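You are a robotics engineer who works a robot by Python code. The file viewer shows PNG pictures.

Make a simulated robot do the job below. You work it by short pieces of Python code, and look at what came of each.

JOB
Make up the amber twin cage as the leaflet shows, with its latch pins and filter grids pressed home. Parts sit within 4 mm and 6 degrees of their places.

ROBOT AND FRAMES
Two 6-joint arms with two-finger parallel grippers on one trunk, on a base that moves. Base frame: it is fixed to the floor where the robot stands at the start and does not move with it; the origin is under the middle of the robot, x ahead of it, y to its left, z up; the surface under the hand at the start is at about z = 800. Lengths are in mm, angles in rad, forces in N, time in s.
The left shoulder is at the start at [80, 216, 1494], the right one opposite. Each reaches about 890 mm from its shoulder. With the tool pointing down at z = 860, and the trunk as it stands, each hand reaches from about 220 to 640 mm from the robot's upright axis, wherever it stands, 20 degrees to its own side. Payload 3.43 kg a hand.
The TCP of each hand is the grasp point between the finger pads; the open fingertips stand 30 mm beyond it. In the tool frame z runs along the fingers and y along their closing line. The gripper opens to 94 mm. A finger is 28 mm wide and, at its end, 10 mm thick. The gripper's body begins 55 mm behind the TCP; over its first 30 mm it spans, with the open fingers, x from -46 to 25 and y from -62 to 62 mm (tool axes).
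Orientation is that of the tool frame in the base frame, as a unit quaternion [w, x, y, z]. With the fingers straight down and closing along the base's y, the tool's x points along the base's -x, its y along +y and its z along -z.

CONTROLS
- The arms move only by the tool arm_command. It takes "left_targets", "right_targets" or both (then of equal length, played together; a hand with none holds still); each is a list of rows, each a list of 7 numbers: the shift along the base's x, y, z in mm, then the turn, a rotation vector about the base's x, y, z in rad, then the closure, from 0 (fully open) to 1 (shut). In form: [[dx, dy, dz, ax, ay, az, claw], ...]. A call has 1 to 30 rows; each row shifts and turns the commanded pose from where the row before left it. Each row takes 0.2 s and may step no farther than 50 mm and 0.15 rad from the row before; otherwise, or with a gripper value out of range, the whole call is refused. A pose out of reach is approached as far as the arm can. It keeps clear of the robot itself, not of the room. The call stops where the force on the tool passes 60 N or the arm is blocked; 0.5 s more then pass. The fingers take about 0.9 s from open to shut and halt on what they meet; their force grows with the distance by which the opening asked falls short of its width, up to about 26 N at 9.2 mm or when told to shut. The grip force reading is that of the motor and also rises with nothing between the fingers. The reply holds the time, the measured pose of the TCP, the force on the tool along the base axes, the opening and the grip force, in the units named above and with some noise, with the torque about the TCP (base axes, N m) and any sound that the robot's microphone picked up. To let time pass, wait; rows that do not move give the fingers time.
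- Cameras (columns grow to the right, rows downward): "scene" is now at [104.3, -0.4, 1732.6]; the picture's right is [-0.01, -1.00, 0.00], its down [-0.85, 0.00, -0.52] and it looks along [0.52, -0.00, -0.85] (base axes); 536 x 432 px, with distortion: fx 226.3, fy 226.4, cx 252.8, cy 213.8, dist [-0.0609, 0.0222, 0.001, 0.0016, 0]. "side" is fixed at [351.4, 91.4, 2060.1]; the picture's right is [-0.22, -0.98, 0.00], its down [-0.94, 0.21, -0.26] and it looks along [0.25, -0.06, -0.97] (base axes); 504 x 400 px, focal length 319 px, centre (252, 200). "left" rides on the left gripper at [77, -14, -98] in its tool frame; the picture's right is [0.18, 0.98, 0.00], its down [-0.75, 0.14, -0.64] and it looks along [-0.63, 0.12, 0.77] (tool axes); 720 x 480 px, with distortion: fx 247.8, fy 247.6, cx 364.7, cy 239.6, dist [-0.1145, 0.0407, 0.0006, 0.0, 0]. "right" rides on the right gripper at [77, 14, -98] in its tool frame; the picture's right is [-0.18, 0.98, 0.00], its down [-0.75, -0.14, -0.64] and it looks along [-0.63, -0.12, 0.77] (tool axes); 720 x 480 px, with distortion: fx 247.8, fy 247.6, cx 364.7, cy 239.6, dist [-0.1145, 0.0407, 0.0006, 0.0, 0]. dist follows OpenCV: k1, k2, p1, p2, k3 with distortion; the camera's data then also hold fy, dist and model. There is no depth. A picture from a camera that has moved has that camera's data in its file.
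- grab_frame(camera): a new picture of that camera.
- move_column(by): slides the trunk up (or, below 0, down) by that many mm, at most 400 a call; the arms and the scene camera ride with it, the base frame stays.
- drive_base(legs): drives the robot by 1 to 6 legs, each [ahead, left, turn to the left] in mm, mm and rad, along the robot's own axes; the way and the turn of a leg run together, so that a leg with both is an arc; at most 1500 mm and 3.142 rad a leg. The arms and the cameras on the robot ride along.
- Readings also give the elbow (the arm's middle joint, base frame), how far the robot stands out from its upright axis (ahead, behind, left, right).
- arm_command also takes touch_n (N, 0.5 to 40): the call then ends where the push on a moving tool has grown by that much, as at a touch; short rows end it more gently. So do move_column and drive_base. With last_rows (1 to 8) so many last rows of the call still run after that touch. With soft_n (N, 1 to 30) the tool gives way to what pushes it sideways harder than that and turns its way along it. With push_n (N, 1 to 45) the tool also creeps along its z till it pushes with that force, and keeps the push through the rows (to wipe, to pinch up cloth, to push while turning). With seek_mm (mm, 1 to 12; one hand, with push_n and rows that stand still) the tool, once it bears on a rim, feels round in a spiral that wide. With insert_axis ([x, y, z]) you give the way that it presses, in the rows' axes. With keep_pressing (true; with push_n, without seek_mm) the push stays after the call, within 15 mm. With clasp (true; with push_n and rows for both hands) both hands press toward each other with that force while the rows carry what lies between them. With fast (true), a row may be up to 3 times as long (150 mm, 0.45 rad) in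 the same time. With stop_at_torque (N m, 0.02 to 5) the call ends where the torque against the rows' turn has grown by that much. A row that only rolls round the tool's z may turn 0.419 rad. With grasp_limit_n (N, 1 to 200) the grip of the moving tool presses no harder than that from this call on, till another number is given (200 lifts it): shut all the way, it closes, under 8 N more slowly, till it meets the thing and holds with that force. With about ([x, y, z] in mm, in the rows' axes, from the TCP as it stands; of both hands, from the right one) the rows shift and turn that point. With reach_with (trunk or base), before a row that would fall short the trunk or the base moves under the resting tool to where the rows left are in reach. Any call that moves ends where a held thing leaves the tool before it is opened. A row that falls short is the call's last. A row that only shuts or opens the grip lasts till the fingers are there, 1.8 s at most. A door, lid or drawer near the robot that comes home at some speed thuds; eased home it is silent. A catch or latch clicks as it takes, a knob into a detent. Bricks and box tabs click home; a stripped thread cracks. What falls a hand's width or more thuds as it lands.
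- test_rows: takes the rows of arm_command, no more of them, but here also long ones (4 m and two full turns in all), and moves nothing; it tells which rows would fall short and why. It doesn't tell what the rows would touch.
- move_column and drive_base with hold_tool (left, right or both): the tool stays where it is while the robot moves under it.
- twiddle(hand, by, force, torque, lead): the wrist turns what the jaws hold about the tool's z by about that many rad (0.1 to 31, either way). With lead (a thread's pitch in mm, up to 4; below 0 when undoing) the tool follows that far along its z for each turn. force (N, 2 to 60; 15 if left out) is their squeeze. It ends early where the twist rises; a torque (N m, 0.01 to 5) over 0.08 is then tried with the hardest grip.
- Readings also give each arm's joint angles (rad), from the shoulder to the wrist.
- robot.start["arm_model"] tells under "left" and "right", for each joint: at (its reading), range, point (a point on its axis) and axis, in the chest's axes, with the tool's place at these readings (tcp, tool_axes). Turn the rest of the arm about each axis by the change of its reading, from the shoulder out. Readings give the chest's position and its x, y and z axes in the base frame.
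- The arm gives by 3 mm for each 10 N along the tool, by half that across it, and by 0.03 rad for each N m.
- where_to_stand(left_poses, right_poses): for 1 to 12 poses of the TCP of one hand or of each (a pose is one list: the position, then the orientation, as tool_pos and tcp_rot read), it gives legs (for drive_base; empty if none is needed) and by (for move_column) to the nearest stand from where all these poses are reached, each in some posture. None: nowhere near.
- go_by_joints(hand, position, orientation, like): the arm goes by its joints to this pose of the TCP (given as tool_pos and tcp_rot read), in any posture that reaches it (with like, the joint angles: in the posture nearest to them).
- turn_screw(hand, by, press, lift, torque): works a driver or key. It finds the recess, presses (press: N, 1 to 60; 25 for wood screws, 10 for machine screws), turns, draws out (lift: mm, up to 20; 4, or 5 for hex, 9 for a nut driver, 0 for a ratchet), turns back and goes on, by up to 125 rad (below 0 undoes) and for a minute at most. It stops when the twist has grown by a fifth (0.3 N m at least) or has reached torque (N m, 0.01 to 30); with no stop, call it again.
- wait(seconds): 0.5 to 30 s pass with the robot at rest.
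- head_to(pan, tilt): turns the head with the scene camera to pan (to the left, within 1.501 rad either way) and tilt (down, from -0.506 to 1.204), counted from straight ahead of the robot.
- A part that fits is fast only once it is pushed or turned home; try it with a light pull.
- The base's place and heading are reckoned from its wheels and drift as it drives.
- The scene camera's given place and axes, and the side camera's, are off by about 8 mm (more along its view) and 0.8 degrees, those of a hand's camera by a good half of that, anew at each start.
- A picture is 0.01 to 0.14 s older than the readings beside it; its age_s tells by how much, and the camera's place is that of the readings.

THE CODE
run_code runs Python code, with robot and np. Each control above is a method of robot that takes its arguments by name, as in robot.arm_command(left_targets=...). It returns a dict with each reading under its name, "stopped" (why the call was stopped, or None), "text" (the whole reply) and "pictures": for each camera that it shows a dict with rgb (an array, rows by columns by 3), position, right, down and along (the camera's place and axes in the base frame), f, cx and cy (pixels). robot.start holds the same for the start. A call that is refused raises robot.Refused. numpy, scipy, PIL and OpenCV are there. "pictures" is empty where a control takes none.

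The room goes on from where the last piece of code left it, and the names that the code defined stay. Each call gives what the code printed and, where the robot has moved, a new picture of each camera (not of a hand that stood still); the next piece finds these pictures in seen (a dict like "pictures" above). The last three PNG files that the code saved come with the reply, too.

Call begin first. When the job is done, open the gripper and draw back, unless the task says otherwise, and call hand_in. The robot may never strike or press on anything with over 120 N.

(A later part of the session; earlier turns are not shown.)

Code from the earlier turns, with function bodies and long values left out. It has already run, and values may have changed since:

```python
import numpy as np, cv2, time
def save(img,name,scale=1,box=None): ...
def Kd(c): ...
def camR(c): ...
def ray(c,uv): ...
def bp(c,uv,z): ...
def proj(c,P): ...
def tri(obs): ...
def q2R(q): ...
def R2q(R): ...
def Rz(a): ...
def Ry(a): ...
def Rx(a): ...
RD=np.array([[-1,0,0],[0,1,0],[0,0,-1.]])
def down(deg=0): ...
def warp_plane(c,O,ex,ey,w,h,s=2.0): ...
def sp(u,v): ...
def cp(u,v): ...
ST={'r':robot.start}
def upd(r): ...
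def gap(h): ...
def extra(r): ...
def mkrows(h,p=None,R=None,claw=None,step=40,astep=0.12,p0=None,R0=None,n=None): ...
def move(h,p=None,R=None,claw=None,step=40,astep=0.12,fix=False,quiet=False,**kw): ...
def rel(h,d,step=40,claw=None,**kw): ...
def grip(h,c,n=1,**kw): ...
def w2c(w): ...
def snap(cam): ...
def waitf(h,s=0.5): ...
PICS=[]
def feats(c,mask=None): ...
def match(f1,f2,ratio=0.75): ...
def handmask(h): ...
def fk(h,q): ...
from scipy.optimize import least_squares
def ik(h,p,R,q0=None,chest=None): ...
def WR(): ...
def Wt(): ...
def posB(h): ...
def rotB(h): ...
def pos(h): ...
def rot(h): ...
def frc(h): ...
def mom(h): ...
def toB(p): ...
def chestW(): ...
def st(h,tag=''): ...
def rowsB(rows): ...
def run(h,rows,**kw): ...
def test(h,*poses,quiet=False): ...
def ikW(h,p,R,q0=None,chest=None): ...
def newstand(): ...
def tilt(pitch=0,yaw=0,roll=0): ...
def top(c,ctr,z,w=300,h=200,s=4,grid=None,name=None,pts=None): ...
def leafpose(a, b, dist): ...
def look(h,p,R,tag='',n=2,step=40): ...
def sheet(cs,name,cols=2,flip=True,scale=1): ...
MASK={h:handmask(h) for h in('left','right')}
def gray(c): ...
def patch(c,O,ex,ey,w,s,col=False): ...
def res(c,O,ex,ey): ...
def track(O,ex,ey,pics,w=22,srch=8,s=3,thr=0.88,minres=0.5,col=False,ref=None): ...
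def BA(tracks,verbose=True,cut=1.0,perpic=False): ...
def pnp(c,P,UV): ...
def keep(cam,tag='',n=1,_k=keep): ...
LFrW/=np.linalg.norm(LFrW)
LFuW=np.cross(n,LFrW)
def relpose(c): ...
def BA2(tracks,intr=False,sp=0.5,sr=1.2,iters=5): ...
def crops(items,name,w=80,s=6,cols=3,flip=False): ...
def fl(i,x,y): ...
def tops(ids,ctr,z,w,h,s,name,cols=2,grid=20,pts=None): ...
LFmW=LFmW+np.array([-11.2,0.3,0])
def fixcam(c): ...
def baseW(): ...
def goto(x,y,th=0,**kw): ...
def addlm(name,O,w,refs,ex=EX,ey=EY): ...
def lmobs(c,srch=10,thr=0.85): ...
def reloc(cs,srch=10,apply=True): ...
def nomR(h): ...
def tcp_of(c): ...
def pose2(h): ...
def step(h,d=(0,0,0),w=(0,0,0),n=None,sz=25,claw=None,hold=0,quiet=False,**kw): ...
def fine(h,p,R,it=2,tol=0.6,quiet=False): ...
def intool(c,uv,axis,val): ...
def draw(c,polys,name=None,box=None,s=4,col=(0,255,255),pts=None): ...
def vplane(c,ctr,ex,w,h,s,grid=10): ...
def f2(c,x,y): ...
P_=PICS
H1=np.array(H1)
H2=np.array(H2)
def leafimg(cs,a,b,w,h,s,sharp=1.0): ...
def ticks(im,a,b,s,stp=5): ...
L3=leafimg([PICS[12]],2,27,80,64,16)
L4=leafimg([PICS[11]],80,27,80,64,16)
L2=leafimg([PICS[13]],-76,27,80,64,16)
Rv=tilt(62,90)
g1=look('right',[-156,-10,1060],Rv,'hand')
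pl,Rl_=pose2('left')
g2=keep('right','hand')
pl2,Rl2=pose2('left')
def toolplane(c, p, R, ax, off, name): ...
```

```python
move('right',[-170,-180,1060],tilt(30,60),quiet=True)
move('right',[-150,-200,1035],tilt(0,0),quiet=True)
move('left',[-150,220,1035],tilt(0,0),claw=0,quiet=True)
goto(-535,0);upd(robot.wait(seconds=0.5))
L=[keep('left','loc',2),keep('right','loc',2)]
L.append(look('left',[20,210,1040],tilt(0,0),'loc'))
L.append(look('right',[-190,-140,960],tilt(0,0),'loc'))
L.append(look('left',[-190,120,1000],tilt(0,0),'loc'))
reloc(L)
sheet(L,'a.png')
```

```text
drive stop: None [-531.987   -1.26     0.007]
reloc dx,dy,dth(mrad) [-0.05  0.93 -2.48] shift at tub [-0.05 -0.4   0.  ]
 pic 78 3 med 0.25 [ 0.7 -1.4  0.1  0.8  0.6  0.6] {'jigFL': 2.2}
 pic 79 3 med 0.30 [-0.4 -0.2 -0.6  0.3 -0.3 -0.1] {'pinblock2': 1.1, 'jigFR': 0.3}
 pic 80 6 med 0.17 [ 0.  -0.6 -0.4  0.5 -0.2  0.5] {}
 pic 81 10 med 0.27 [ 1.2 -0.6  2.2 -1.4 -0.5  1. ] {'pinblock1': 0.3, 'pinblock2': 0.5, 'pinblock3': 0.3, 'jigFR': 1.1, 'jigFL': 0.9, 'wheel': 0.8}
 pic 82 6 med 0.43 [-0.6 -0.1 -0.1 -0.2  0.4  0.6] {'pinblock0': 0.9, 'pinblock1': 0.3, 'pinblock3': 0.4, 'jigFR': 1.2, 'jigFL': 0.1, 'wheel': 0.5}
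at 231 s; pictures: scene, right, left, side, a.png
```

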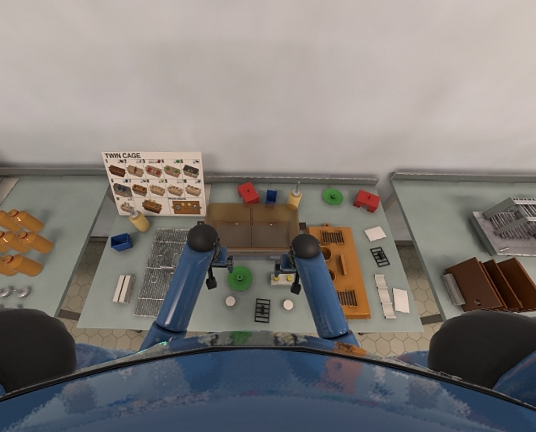

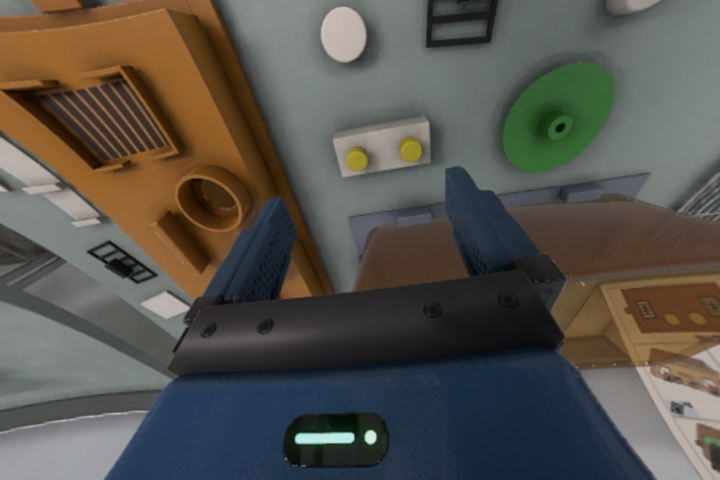

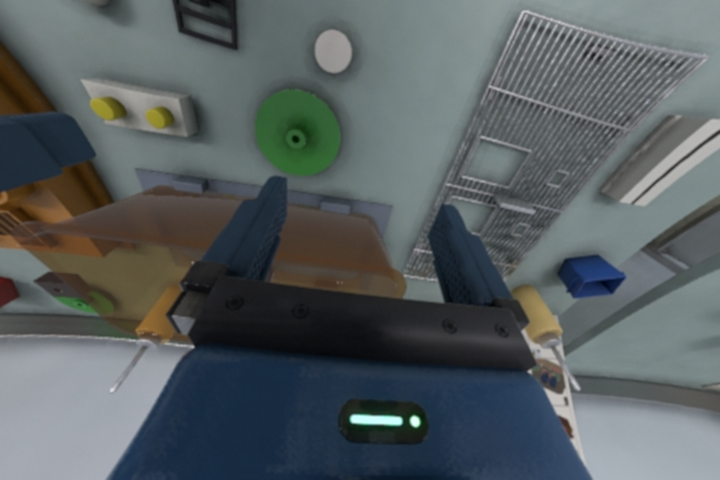

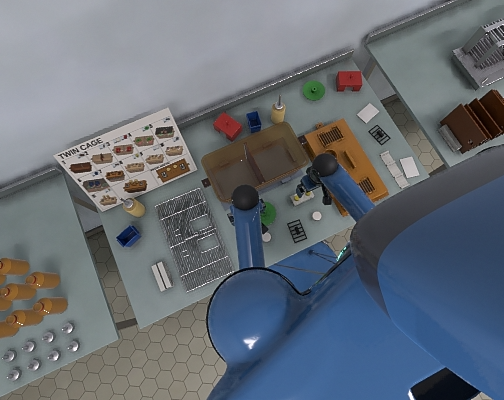

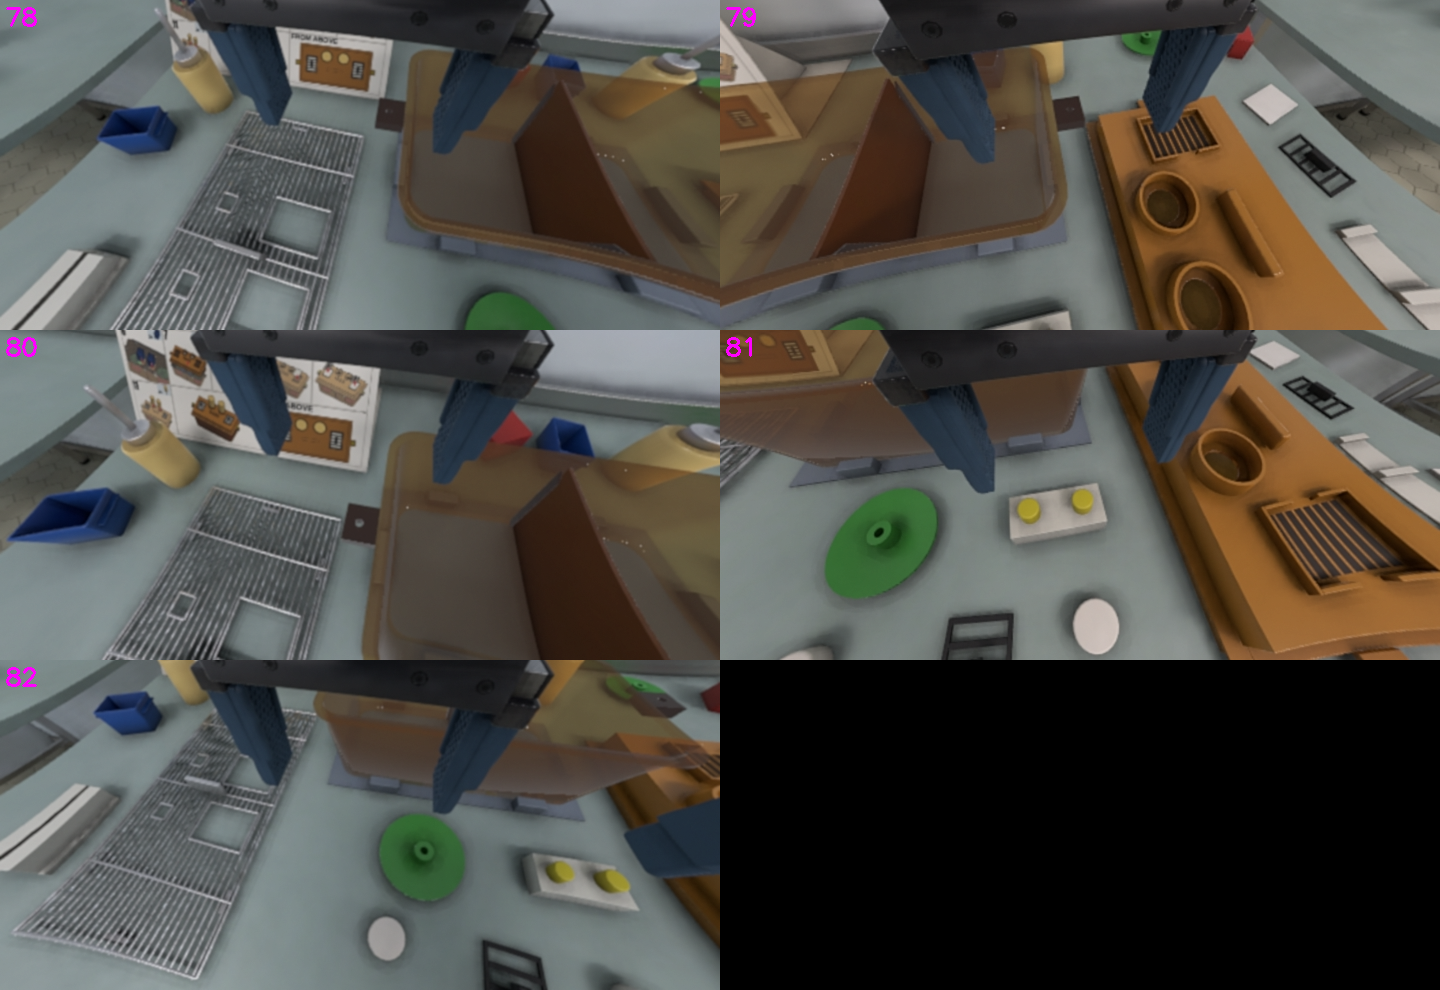

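```python
from scipy.ndimage import map_coordinates
def subm(im,T,x0,y0,x1,y1):
    R=cv2.matchTemplate(im[y0:y1,x0:x1].astype(np.float32),T.astype(np.float32),cv2.TM_CCOEFF_NORMED);_,mx,_,(x,y)=cv2.minMaxLoc(R);return x+x0,y+y0,mx
for c in (PICS[12],PICS[11],PICS[15]):
    A=leafimg([c],3,22,84,70,16,sharp=0).astype(np.float32)
    def cen(im,u,v,r,f):
        yy,xx=np.mgrid[v-r:v+r+1,u-r:u+r+1];w=f(im[v-r:v+r+1,u-r:u+r+1]);w=np.clip(w-0.5*(w.max()+np.median(w)),0,None)*((xx-u)**2+(yy-v)**2<r*r)
        return np.array([(w*xx).sum(),(w*yy).sum()])/w.sum()
    du,dv=16,-32
    tl=cen(A,160+du,378+dv,70,lambda a:-a[...,0]);tr=cen(A,1200+du,740+dv,70,lambda a:-a[...,0])
    p1=cen(A,398+du,455+dv,45,lambda a:-a[...,0]);p2=cen(A,962+du,652+dv,45,lambda a:-a[...,0])
    w1=cen(A,577+du,628+dv,55,lambda a:a[...,2]);w2=cen(A,782+du,698+dv,55,lambda a:a[...,2])
    g=A[...,2]
    def edge(v,u0,u1):
        pr=g[v-6:v+7,u0:u1].mean(0);d=np.abs(np.gradient(pr));d=np.clip(d-0.5*d.max(),0,None);return u0+(d*np.arange(len(d))).sum()/d.sum()
    ul=edge(550+dv,80+du,130+du);ur=edge(548+dv,1235+du,1285+du)
    half=(187.5-30)*np.cos(np.radians(25))+(102.3-30)*np.sin(np.radians(25))+30
    s=(ur-ul-8)/2/half;uc=(ul+ur)/2
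    print(c['id'],'rim',ul,ur,'s',s,'uc',uc,'tabs',(tl+tr)/2,'hutY',(p2-p1)[0]/2/s/0.9063,'hutX',((p1+p2)[0]/2-uc)/s/0.4226,'padY',(w2-w1)[0]/2/s/0.9063,'padX',((w1+w2)[0]/2-uc)/s/0.4226)
lib6=r'''
from scipy.ndimage import map_coordinates
def edgefit(cs,model,x0,srch=4.0,prior=None,chan=None,iters=4,show=None,sign=0,verbose=True):
    """model(x)->(points Nx3, outward normals Nx3). srch in mm along the normal."""
    x=np.array(x0,float);x0=x.copy();prior=np.full(len(x),1e3) if prior is None else np.array(prior,float)
    for it in range(iters):
        P,N=model(x);obs=[];sr=srch if it<2 else min(srch,2.0)
        for c in cs:
            ts=np.linspace(-sr,sr,41)
            uv=proj(c,(P[:,None]+N[:,None]*ts[None,:,None]).reshape(-1,3)).reshape(len(P),-1,2)
            im=c['rgb'].astype(np.float32);chs=[im[...,k] for k in range(3)] if chan is None else [chan(im)]
            pr=np.stack([map_coordinates(ch,[uv[...,1],uv[...,0]],order=3,prefilter=False) for ch in chs],-1)
            d=np.gradient(pr,axis=1);g=np.linalg.norm(d,axis=2) if sign==0 else np.clip(sign*d.sum(2),0,None)
            mk=c.get('mask',MASK.get(c['cam']))
            ok=(map_coordinates(mk,[uv[...,1],uv[...,0]],order=0)>0).all(1)
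            k=g.argmax(1);ok&=(k>1)&(k<39);gm=g.max(1)
            if not ok.any(): continue
            ok&=gm>0.3*np.median(gm[ok])
            for i in np.where(ok)[0]:
                a,b,cc=g[i,k[i]-1:k[i]+2];t=ts[k[i]]+(ts[1]-ts[0])*0.5*(a-cc)/(a-2*b+cc-1e-9)
                q=P[i]+N[i]*t;T=np.cross(N[i],[0,0,1.]) if len(model(x))==2 and abs(N[i][2])<0.5 else np.array([1.,0,0])
                n=np.cross(q-c['position'],T);n/=np.linalg.norm(n);obs.append((i,q,n,c['id']))
        I=np.array([o[0] for o in obs]);Q=np.array([o[1] for o in obs]);Nn=np.array([o[2] for o in obs])
        s=least_squares(lambda y:np.r_[((model(y)[0][I]-Q)*Nn).sum(1),0.3*(y-x0)/prior],x,loss='cauchy',f_scale=0.4);x=s.x
    r=s.fun[:len(I)]
    if verbose: print('fit',x.round(2),'n',len(I),'med',np.median(np.abs(r)).round(2),'inl',(np.abs(r)<0.6).mean().round(2))
    if show:
        P,_=model(x);ims=[]
        for c in cs:
            uv=proj(c,P);m=(uv.min(0)+uv.max(0))/2;w=max((uv.max(0)-uv.min(0)).max()*0.65,20);sc=200/w
            im=cv2.warpAffine(c['rgb'],np.array([[sc,0,200-sc*m[0]],[0,sc,200-sc*m[1]]]),(400,400),flags=cv2.INTER_CUBIC)
            for p in (uv-m)*sc+200: cv2.circle(im,(int(round(p[0])),int(round(p[1]))),1,(0,255,255),-1)
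            cv2.putText(im,'#%d'%c['id'],(5,20),0,0.6,(255,0,255),2);ims.append(im)
        while len(ims)%4 and len(ims)>4: ims.append(np.zeros_like(ims[0]))
        save(np.vstack([np.hstack(ims[i:i+4]) for i in range(0,len(ims),4)]),show)
    return x
def circ(x,n=48):
    a=np.linspace(0,2*np.pi,n,endpoint=False);N=np.c_[np.cos(a),np.sin(a),0*a];return np.array([x[0],x[1],x[2]])+N*x[3],N
def rect(x,n=14,m=0.85):
    # x,y,z,yaw deg, length along own x, length along own y
    R=Rz(np.radians(x[3]));t=np.linspace(-m,m,n);o=np.ones(n);z=0*o;a,b=x[4]/2,x[5]/2
    P=np.vstack([np.c_[a*o,b*t,z],np.c_[-a*o,b*t,z],np.c_[a*t,b*o,z],np.c_[a*t,-b*o,z]])
    N=np.repeat(np.array([[1,0,0],[-1,0,0],[0,1,0],[0,-1,0.]]),n,0)
    return P@R.T+np.array(x[:3]),N@R.T
'''
open('lib6.py','w').write(lib6);exec(lib6)
padR=edgefit([PICS[i] for i in (81,73,31,32)],circ,[-278,-141,816,17.5],sign=-1,show='a.png')
print(bp(PICS[82],(333,51),816))
padL=edgefit([PICS[i] for i in (82,27,29,73)],circ,[*bp(PICS[82],(333,51),816),17.5],sign=-1,show='b.png')
```

```text
12 rim 113.62638701844173 1276.3478979171703 s 2.8399617773801022 uc 694.987142467806 tabs [691.74 530.78] hutY 109.76443633034069 hutX 0.6406190802764921 padY 39.38846365796966 padX -0.010050701637972248
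11 rim 121.43898993279674 1281.3781884924801 s 2.833118862771652 uc 701.4085892126384 tabs [698.12  532.451] hutY 110.23906880891322 hutX -1.2261418990263566 padY 39.634432131830614 padX -0.7271935345055994
15 rim 113.07735767385174 1274.2325552362138 s 2.836109532518725 uc 693.6549564550328 tabs [692.628 535.462] hutY 110.12507710018578 hutX 2.5632604712068945 padY 39.699587750688316 padX 1.7272596240941214
fit [-276.95 -141.48  816.57   17.6 ] n 179 med 0.25 inl 0.78
[-265.904   78.264  816.   ]
fit [-265.17   78.07  816.92   17.75] n 175 med 0.3 inl 0.86
at 231 s; pictures: a.png, b.png
```

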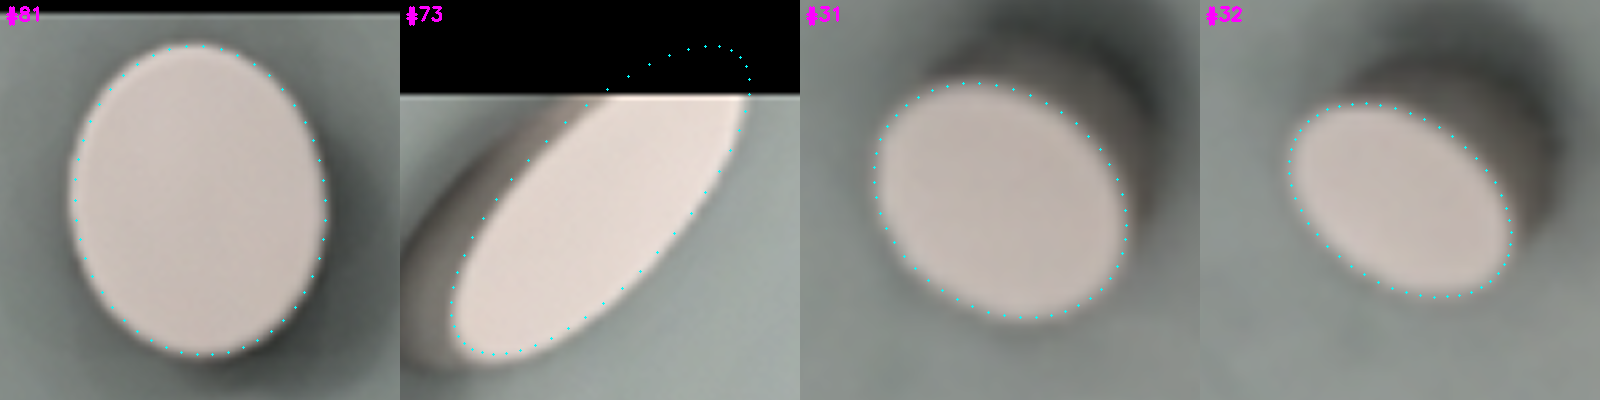

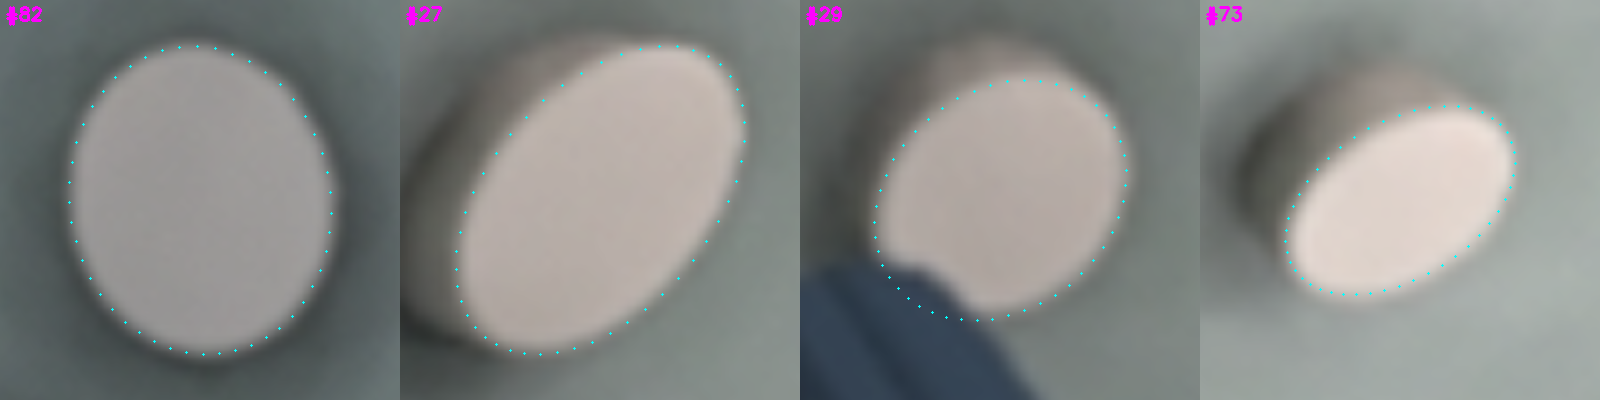

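```python
move('right',[-150,-300,1020],tilt(0,0),quiet=True)
ok=test('left',([-265,78,900],tilt(0,0)),([-265,78,833],None),([-265,78,900],None),([-150,100,1000],tilt(0,45)),([0,50,1000],tilt(0,90)),([0,40,838],None))
move('left',[-265.3,78.1,890],tilt(0,0),claw=w2c(55),quiet=True)
fine('left',[-265.3,78.1,880],tilt(0,0))
c=keep('left','pad',2)
x=edgefit([c],circ,[-265.2,78.1,816.7,17.6],prior=[9,9,0.01,0.5],sign=-1,show='a.png')
p,R=tcp_of(c);print('pad in tool',R.T@(x[:3]-p))
```

```text
left 9 rows: every row is in reach
fine left [-265.    77.7  879.2] err [ 0.3 -0.4 -0.8] [-5.1 -4.4 -4.2] F [ 0.7  0.2 -0.2]
fit [-265.88   80.16  816.7    17.8 ] n 48 med 0.08 inl 1.0
pad in tool [ 0.893  2.031 62.34 ]
at 236 s; pictures: scene, right, left, side, a.png
```

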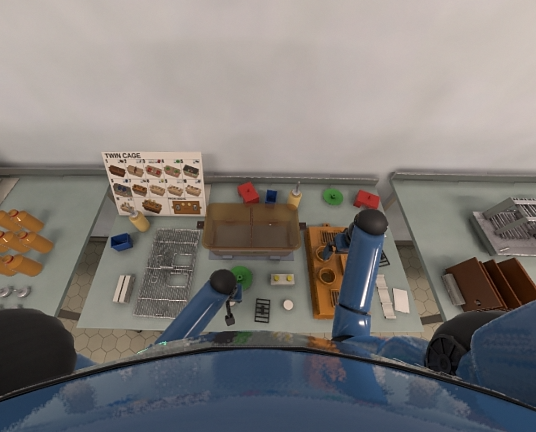

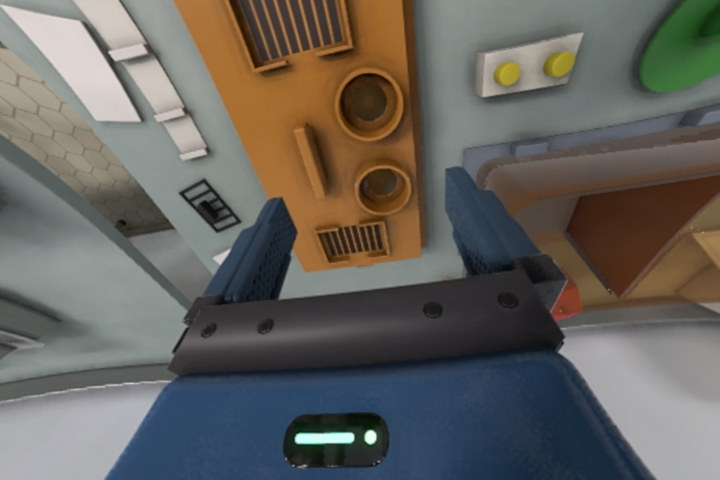

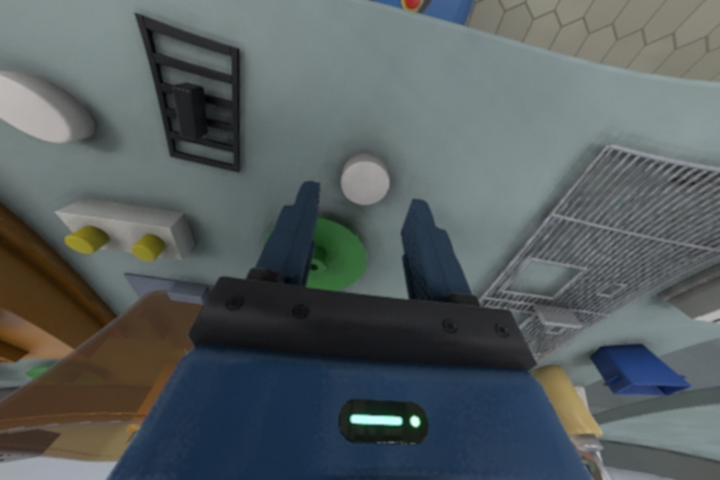

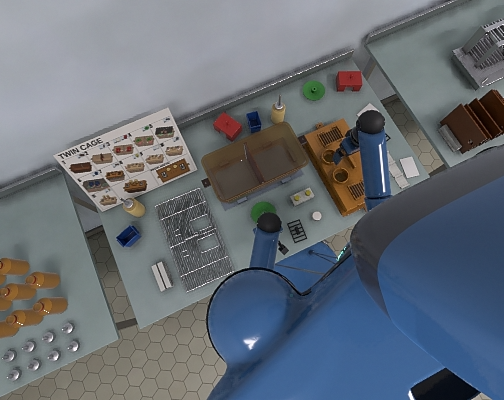

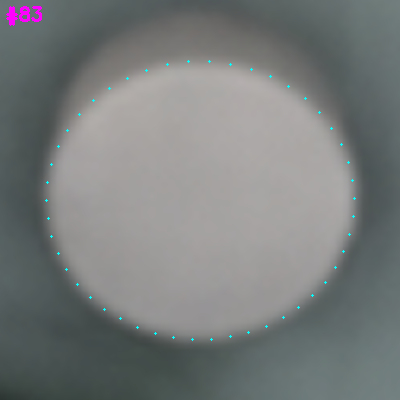

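```python
step('left',[-0.6,0.9,-46],sz=10,touch_n=5)
fine('left',[-265.6,78.8,833],tilt(0,0),it=1)
grip('left',1.0,grasp_limit_n=15);waitf('left')
c0=keep('left','pad',2);p0,R0=tcp_of(c0)
step('left',[0,0,60],sz=15);upd(robot.wait(seconds=0.5))
c=keep('left','pad',2);p,R=tcp_of(c)
def nomask(c):
    d=dict(c);d['mask']=np.full((480,720),255,np.uint8);return d
def held_circle(c,z,r,x0=(0,1),free_z=0.3,show='a.png',arcs=None,sign=-1,srch=4.0,chan=None):
    # work in a copy of the camera that lives in a frame where the tool points straight down at the origin
    p,R=tcp_of(c);d=nomask(c);M=RD@R.T
    d.update(position=M@(c['position']-p),right=M@c['right'],down=M@c['down'],along=M@c['along'])
    def mod(x):
        P,N=circ(x,72)
        if arcs is None: return P,N
        m=np.abs(N[:,0])>arcs;return P[m],N[m]
    x=edgefit([d],mod,[-x0[0],x0[1],-z,r],prior=[9,9,free_z,0.05],sign=sign,show=show,srch=srch,chan=chan,verbose=True)
    return np.array([-x[0],x[1],-x[2]])
pin=held_circle(c,p0[2]-816.7,17.75,arcs=0.6);print(pin,p0)
```

```text
left pos [-264.8   77.5  832.6] yaw -0.3 z [ 0.005 -0.005 -1.   ] F [ 0.4 -0.6 -1. ] M [ 0.03 -0.01 -0.01] gap 55.2 grip 0.1 stop: None t 238.0
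fine left [-264.2   77.8  832.4] err [ 1.4 -1.  -0.6] [4.2 5.8 5.2] F [-0.7  0.3  0.1]
grip left pos [-264.9   78.   832.9] yaw 0.4 z [-0.006  0.005 -1.   ] F [-0.   0.7  0.5] M [-0.02  0.01  0.01] gap 34.9 grip 15.3 stop: None t 240.6
wait left pos [-264.9   77.9  832.9] yaw 0.4 z [-0.006  0.005 -1.   ] F [0.4 0.2 1.2] M [-0.01  0.02 -0.01] gap 34.9 grip 15.4 stop: None t 241.1
 left pos [-265.7   79.1  894. ] yaw 0.2 z [-0.008  0.003 -1.   ] F [ 0.3 -0.1 -0.3] M [-0.02  0.04  0.01] gap 34.9 grip 16.0 stop: None t 242.4
fit [  0.56   0.55 -16.03  18.4 ] n 33 med 0.11 inl 0.94
[-0.563  0.555 16.028] [-266.512   78.45   832.776]
at 243 s; pictures: scene, left, side, a.png
```

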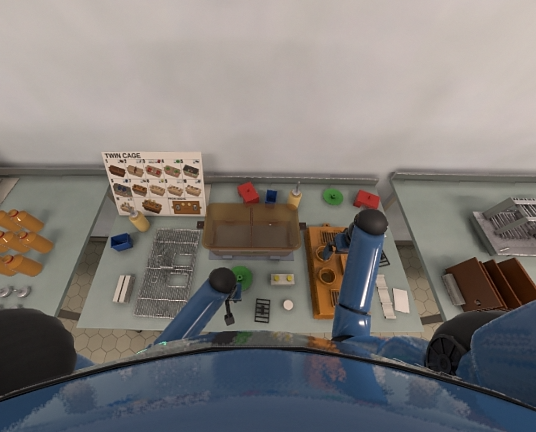

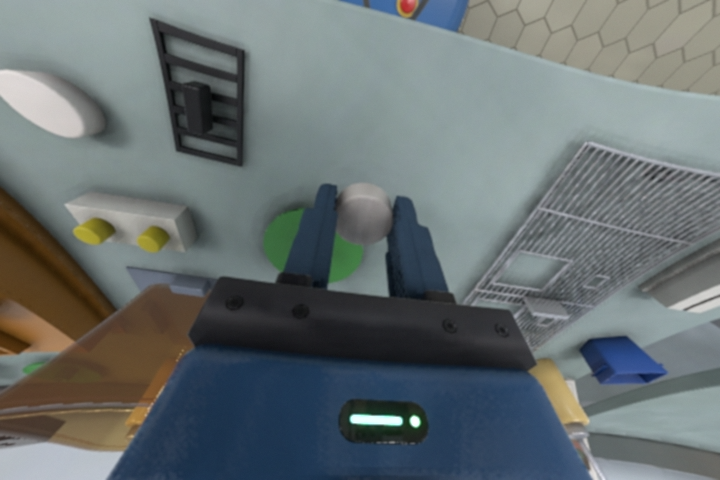

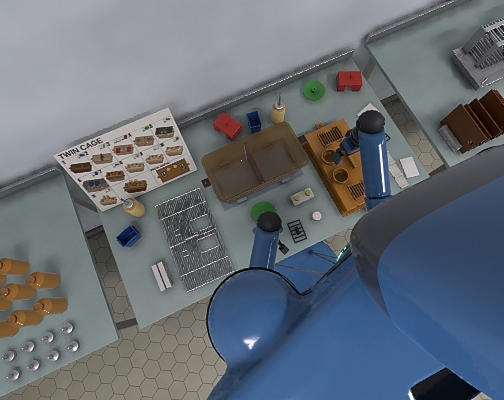

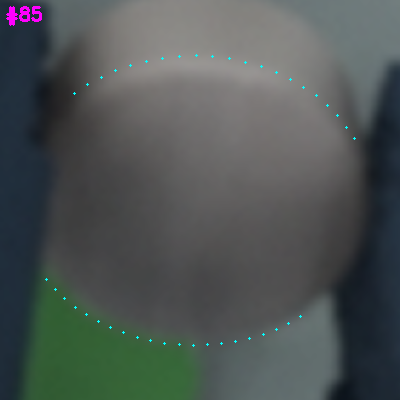

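```python
pin=held_circle(c,p0[2]-816.7,17.75,arcs=0.6,sign=0);print(pin)
def rim(x):
    P,N=rect(x,n=24,m=1.0)
    Q=(P-np.array(x[:3]))@Rz(np.radians(x[3]))
    lon=np.abs(N[:,0])>0.5
    m=np.where(lon,np.abs(Q[:,1])<152,(np.abs(Q[:,0])<70)&(np.abs(Q[:,0])>18));return P[m],N[m]
TUB=edgefit([PICS[i] for i in (18,24,25,26,27,28,31,32,33)],rim,[0,0,938,0,204.6,375],srch=3)
move('left',[-230,90,990],tilt(0,45),quiet=True)
move('left',[-100,70,1005],tilt(0,90),quiet=True)
move('left',[0,42,1005],tilt(0,90),quiet=True);upd(robot.wait(seconds=0.5))
c=keep('left','padplace',2)
def tubin(cs,show=None):
    return edgefit(cs,rim,TUB,prior=[5,5,0.4,0.3,0.01,0.01],srch=3.5,show=show)
t=tubin([c],'b.png');print(tcp_of(c)[0])
```

```text
fit [  1.48   0.96 -16.14  17.49] n 40 med 0.17 inl 0.72
[-1.481  0.958 16.142]
fit [  0.36   0.52 938.91  -0.04 204.5  374.47] n 184 med 0.22 inl 0.88
fit [ -1.76   0.53 938.3   -0.22 204.5  374.47] n 14 med 0.11 inl 1.0
[   2.406   42.807 1003.247]
at 248 s; pictures: scene, left, side, a.png, b.png
```

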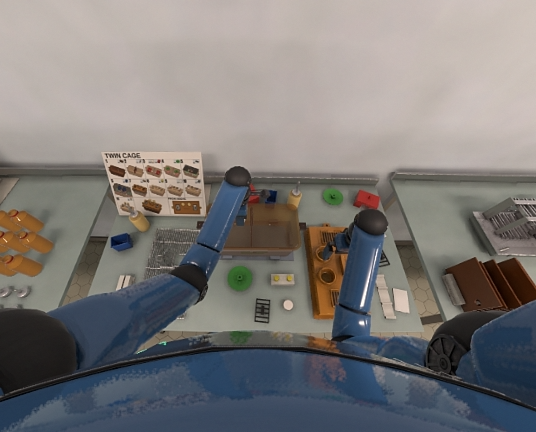

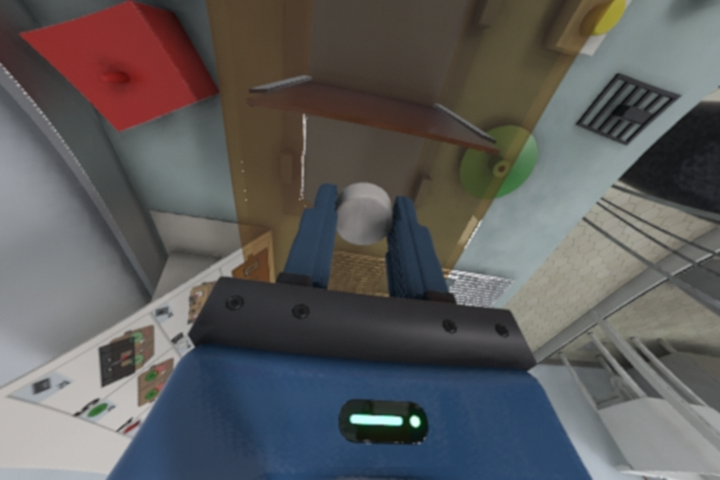

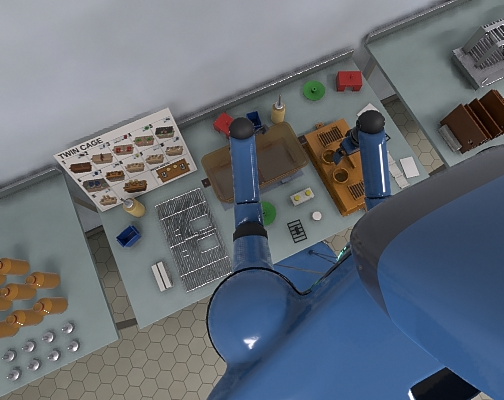

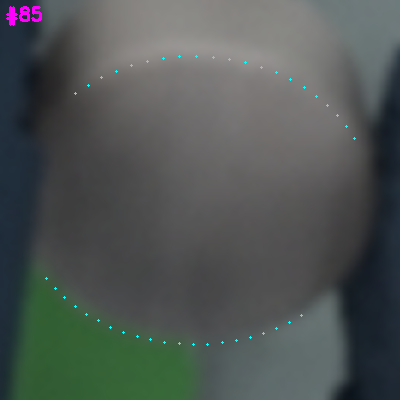

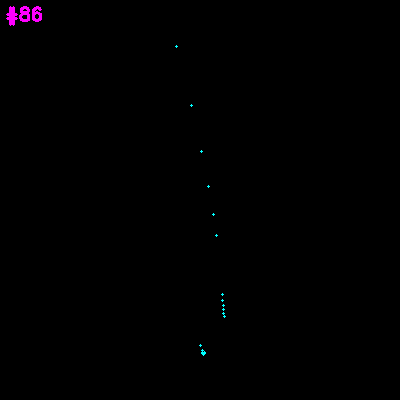

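```python
move('left',[-0.3,38.6,960],tilt(0,90),step=15,quiet=True);upd(robot.wait(seconds=0.5))
c1=keep('left','padplace',2);print(tcp_of(c1)[0],pose2('left')[0]);t=tubin([c1])
tops([c,c1],(0,60),806.5,220,200,3.5,'a.png',grid=10)
tops([c,c1],(0,0),931.5,60,230,5,'b.png',grid=10)
```

```text
[ -0.95   37.907 961.424] [ -0.688  37.625 961.135]
Traceback (most recent call last):
  File "code47", line 3, in <module>
    c1=keep('left','padplace',2);print(tcp_of(c1)[0],pose2('left')[0]);t=tubin([c1])
                                                                         ~~~~~^^^^^^
  File "code46", line 14, in tubin
    return edgefit(cs,rim,TUB,prior=[5,5,0.4,0.3,0.01,0.01],srch=3.5,show=show)
IndexError: arrays used as indices must be of integer (or boolean) type
at 250 s; pictures: scene, left, side
```

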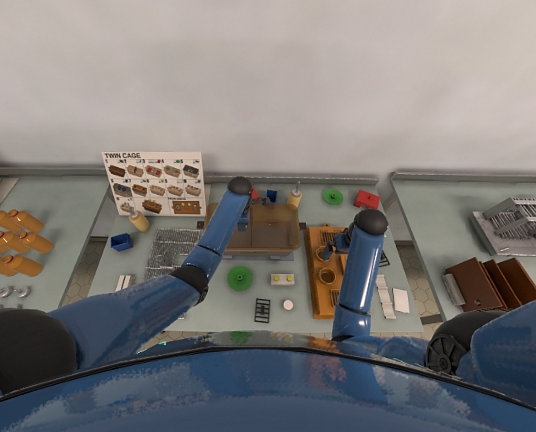

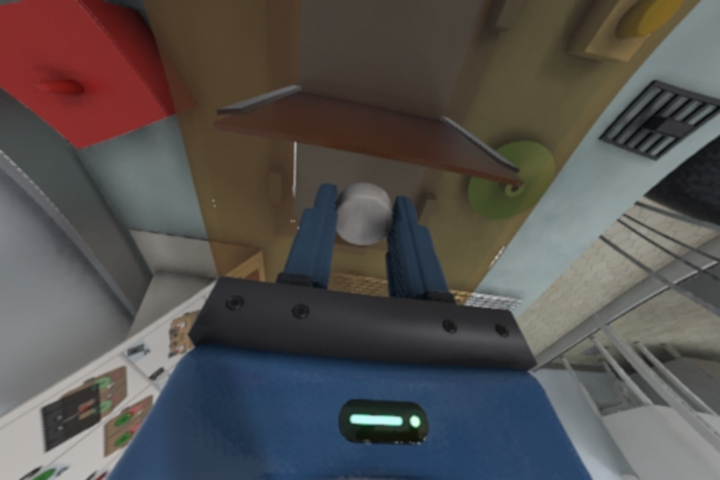

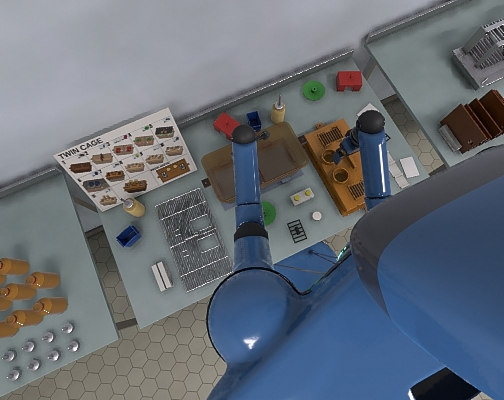

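```python
tops([c,c1],(0,40),806.5,220,200,3.5,'a.png',grid=10)
tops([c,c1],(0,0),931.5,80,240,5,'b.png',grid=10)
tops([c,c1],(0,40),938.9,160,240,5,'c.png',grid=10)
```

```text
at 250 s; pictures: a.png, b.png, c.png
```

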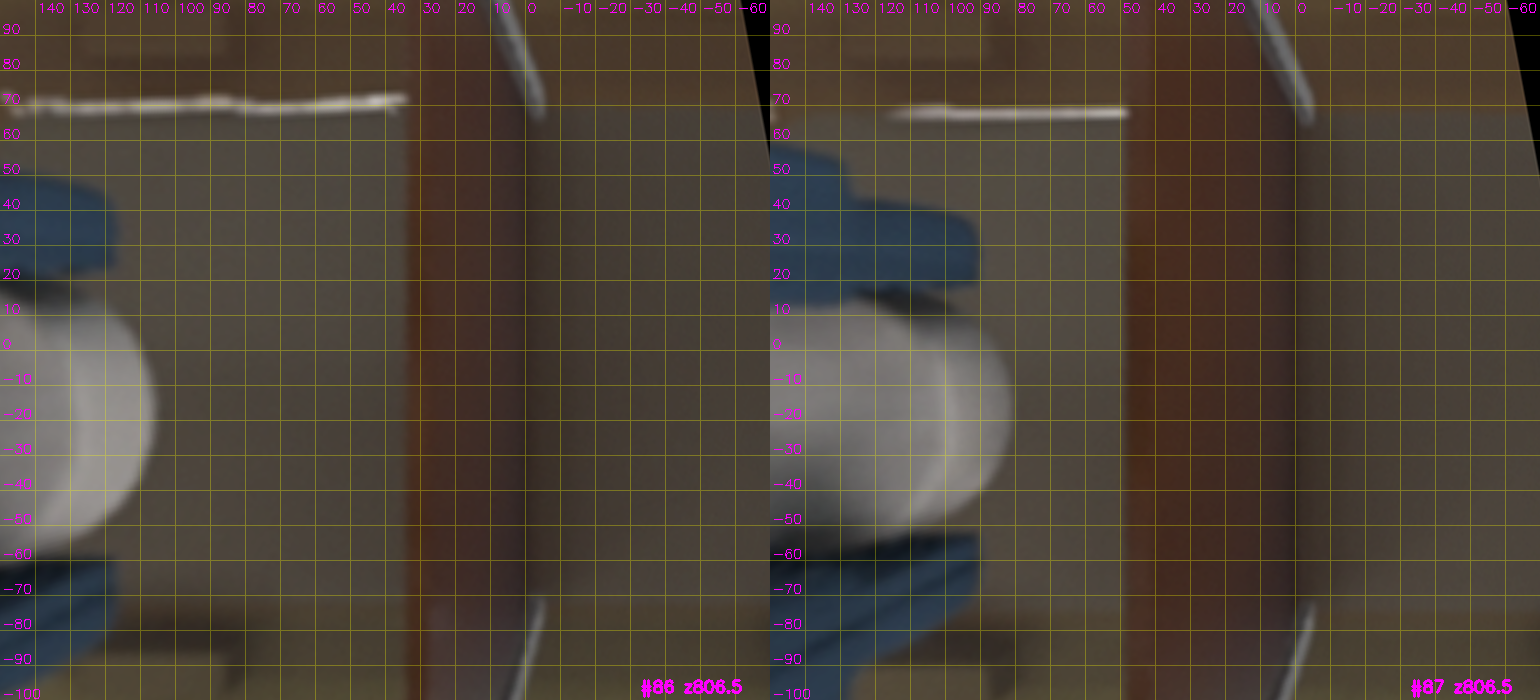

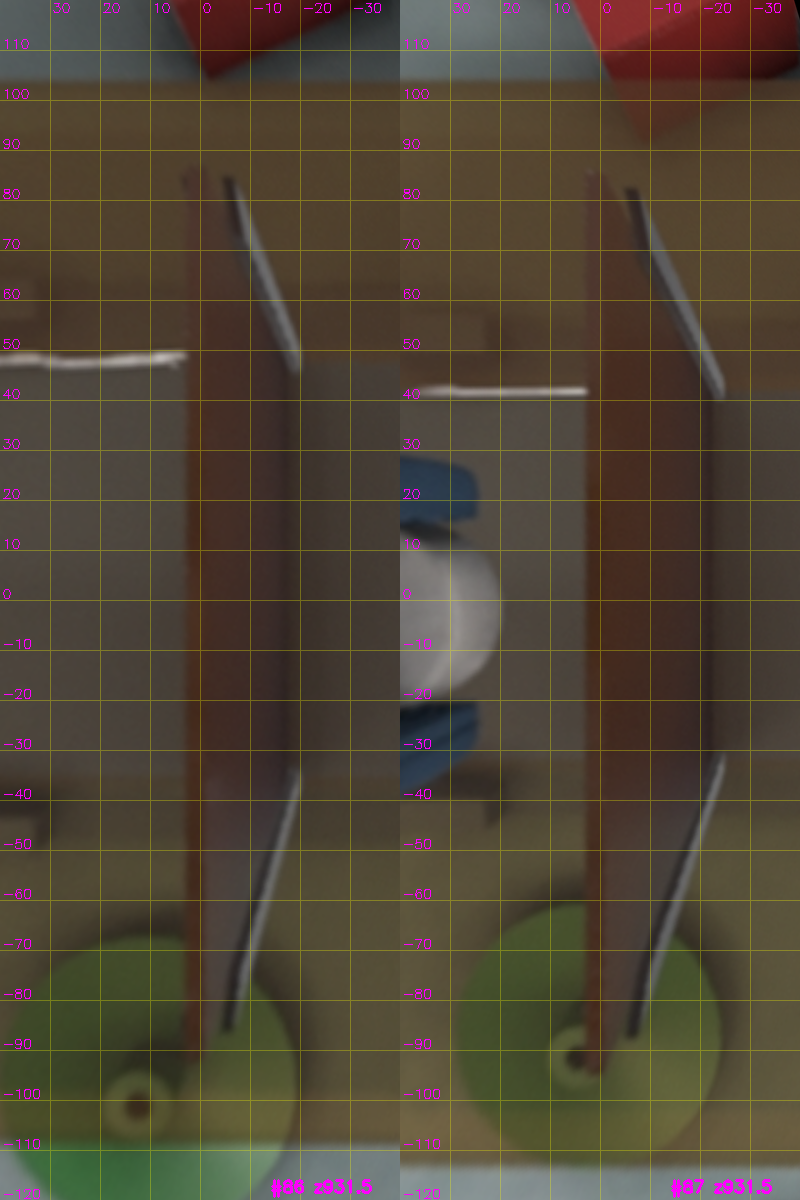

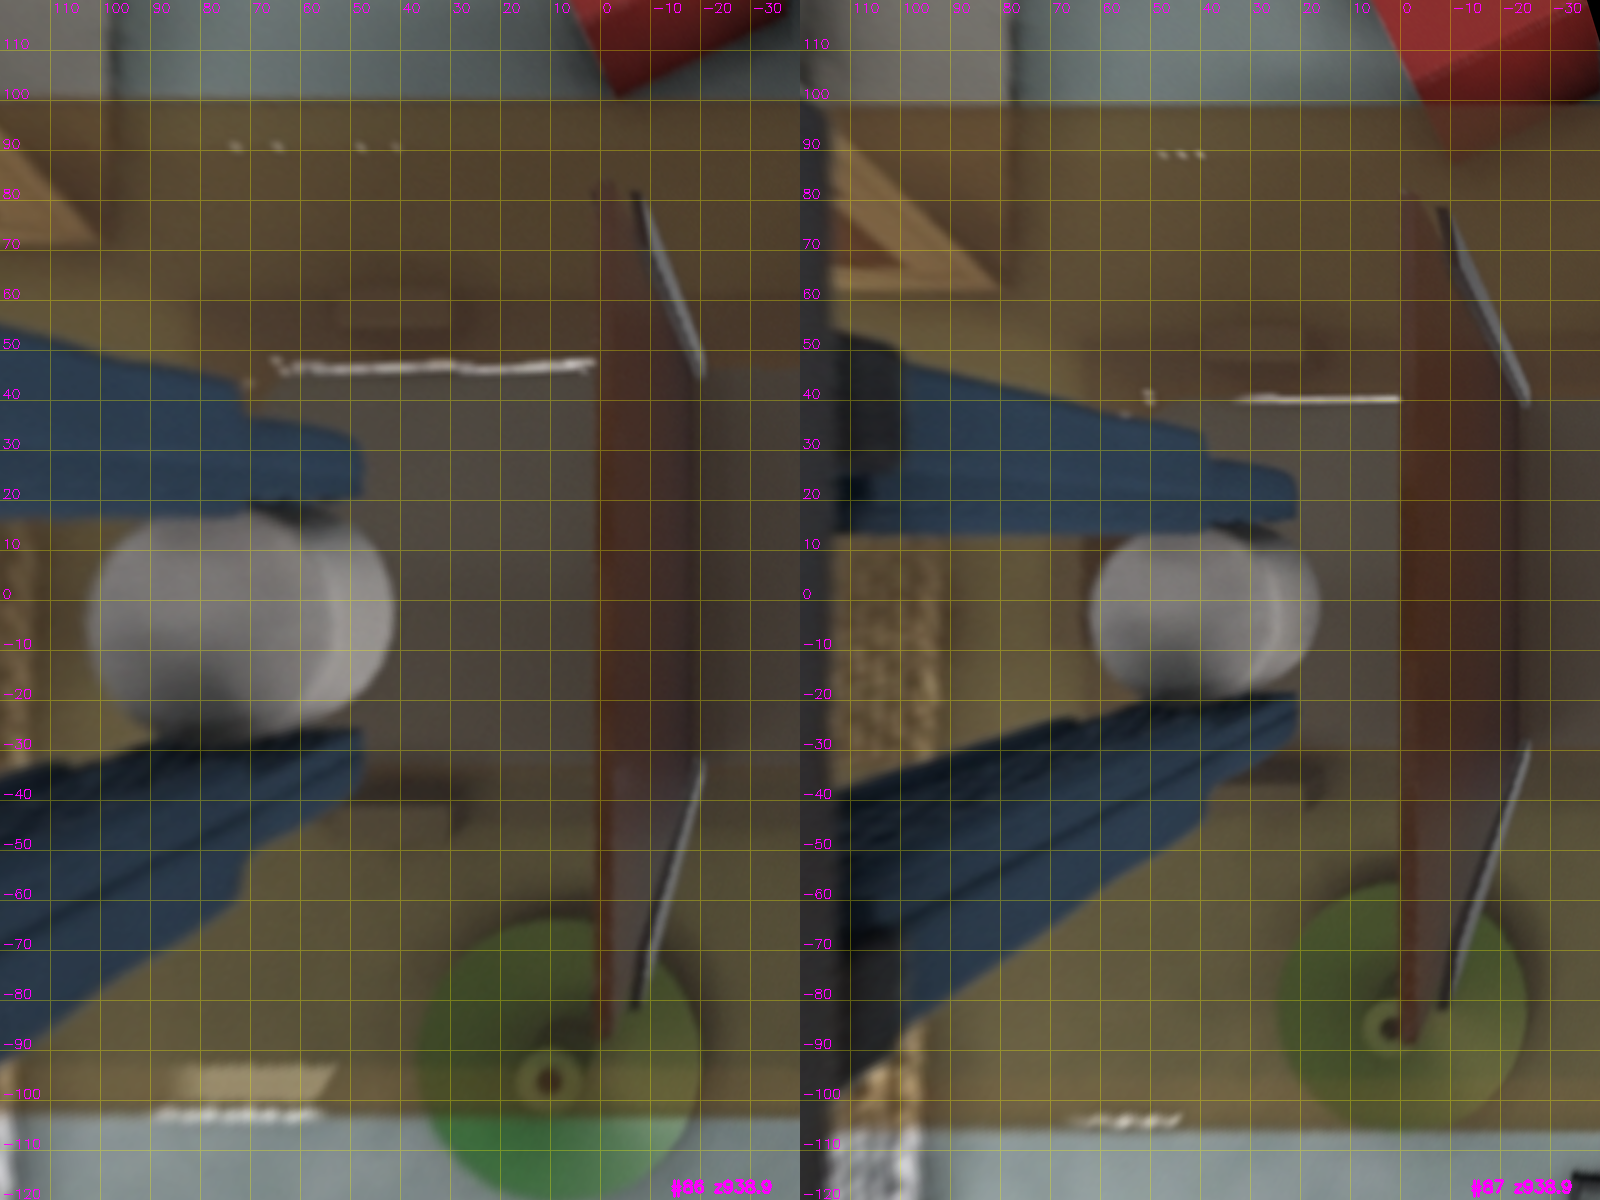

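```python
step('left',[-1.3,0.4,-85],sz=15,touch_n=5)
if not ST['r']['stopped']:
    step('left',[0,0,-28],sz=6,touch_n=4);upd(robot.wait(seconds=0.5))
    c2=keep('left','padplace',2);print(tcp_of(c2)[0],pose2('left')[0])
    tops([c2],(0,-30),806.5,120,200,5,'a.png',grid=10,cols=1)
```

```text
left pos [  0.4  37.9 875.3] yaw 90.0 z [-0.004 -0.001 -1.   ] F [ 0.7 -0.4  0.1] M [0.01 0.01 0.02] gap 34.9 grip 15.7 stop: None t 253.4
 left pos [ -0.3  36.8 847.6] yaw 90.0 z [-0.004 -0.001 -1.   ] F [0.7 0.2 0. ] M [ 0.04 -0.02  0.  ] gap 34.9 grip 15.7 stop: None t 255.0
[  0.093  37.551 847.762] [ -0.081  37.334 847.697]
at 256 s; pictures: scene, left, side, a.png
```

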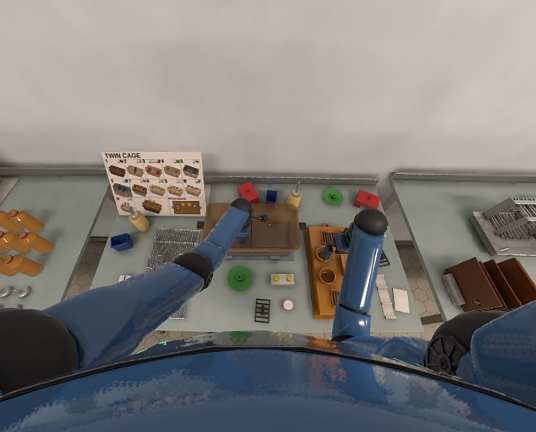

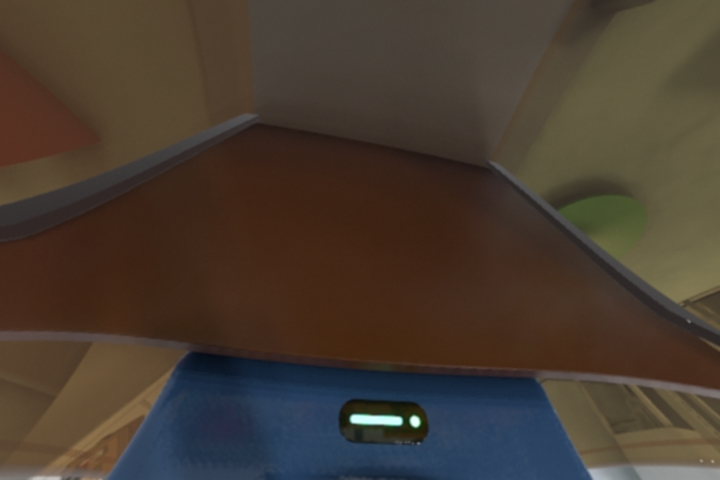

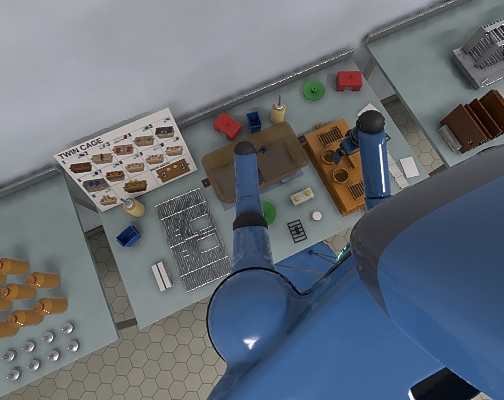

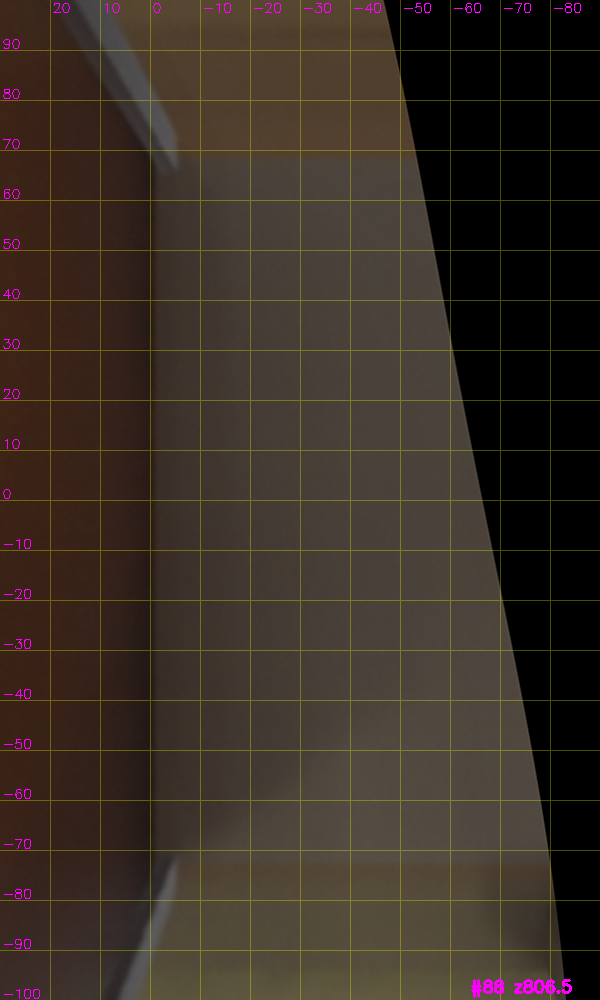

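```python
step('left',[-1.2,0.55,-3],hold=2)
step('left',[0,0,-10],sz=1,touch_n=2.5);waitf('left')
c2=keep('left','padplace',2);print(tcp_of(c2)[0],pose2('left')[0])
if ST['r']['left_contact_force'][2]>0.8:
    step('left',[0,0,0.3],quiet=True)
    grip('left',w2c(46));step('left',[0,0,25],sz=8,quiet=True);step('left',[0,2,140],sz=25)
    c3=look('left',[40,70,1010],tilt(0,0),'padchk');c4=look('left',[0,10,1010],tilt(0,-90),'padchk')
    for cc in(c3,c4):
        x=edgefit([cc],circ,[-2,39.6,823.3,17.7],prior=[9,9,0.01,0.5]);
    tops([c3,c4],(0,70),806.5,200,180,3.8,'a.png',grid=10);tops([c3,c4],(0,40),823.3,60,60,8,'b.png',grid=10)
```

```text
left pos [ -2.   39.8 844.5] yaw 90.0 z [-0.004 -0.001 -1.   ] F [ 0.1 -0.  -0.4] M [ 0.01 -0.02 -0.02] gap 34.9 grip 15.6 stop: None t 256.2
 left pos [ -0.9  36.8 839.7] yaw 90.0 z [-0.004 -0.001 -1.   ] F [-0.4 -0.1  1.4] M [ 0.02 -0.01  0.02] gap 34.9 grip 15.1 stop: stopped in row 8 (left hand): the force on the tool changed by as much as was asked; the commanded pose now lies on the row's line, as far along as the tool got t 258.2
   >> stopped in row 8 (left hand): the force on the tool changed by as much as was asked; the commanded pose now lies on the row's line, as far along as the tool got
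wait left pos [ -1.   36.9 839.7] yaw 90.0 z [-0.004 -0.001 -1.   ] F [-0.5  0.5  0.6] M [-0.01 -0.01 -0.03] gap 34.9 grip 14.8 stop: None t 258.7
[ -1.146  37.428 839.219] [ -1.086  37.198 839.411]
at 259 s; pictures: scene, left, side
```

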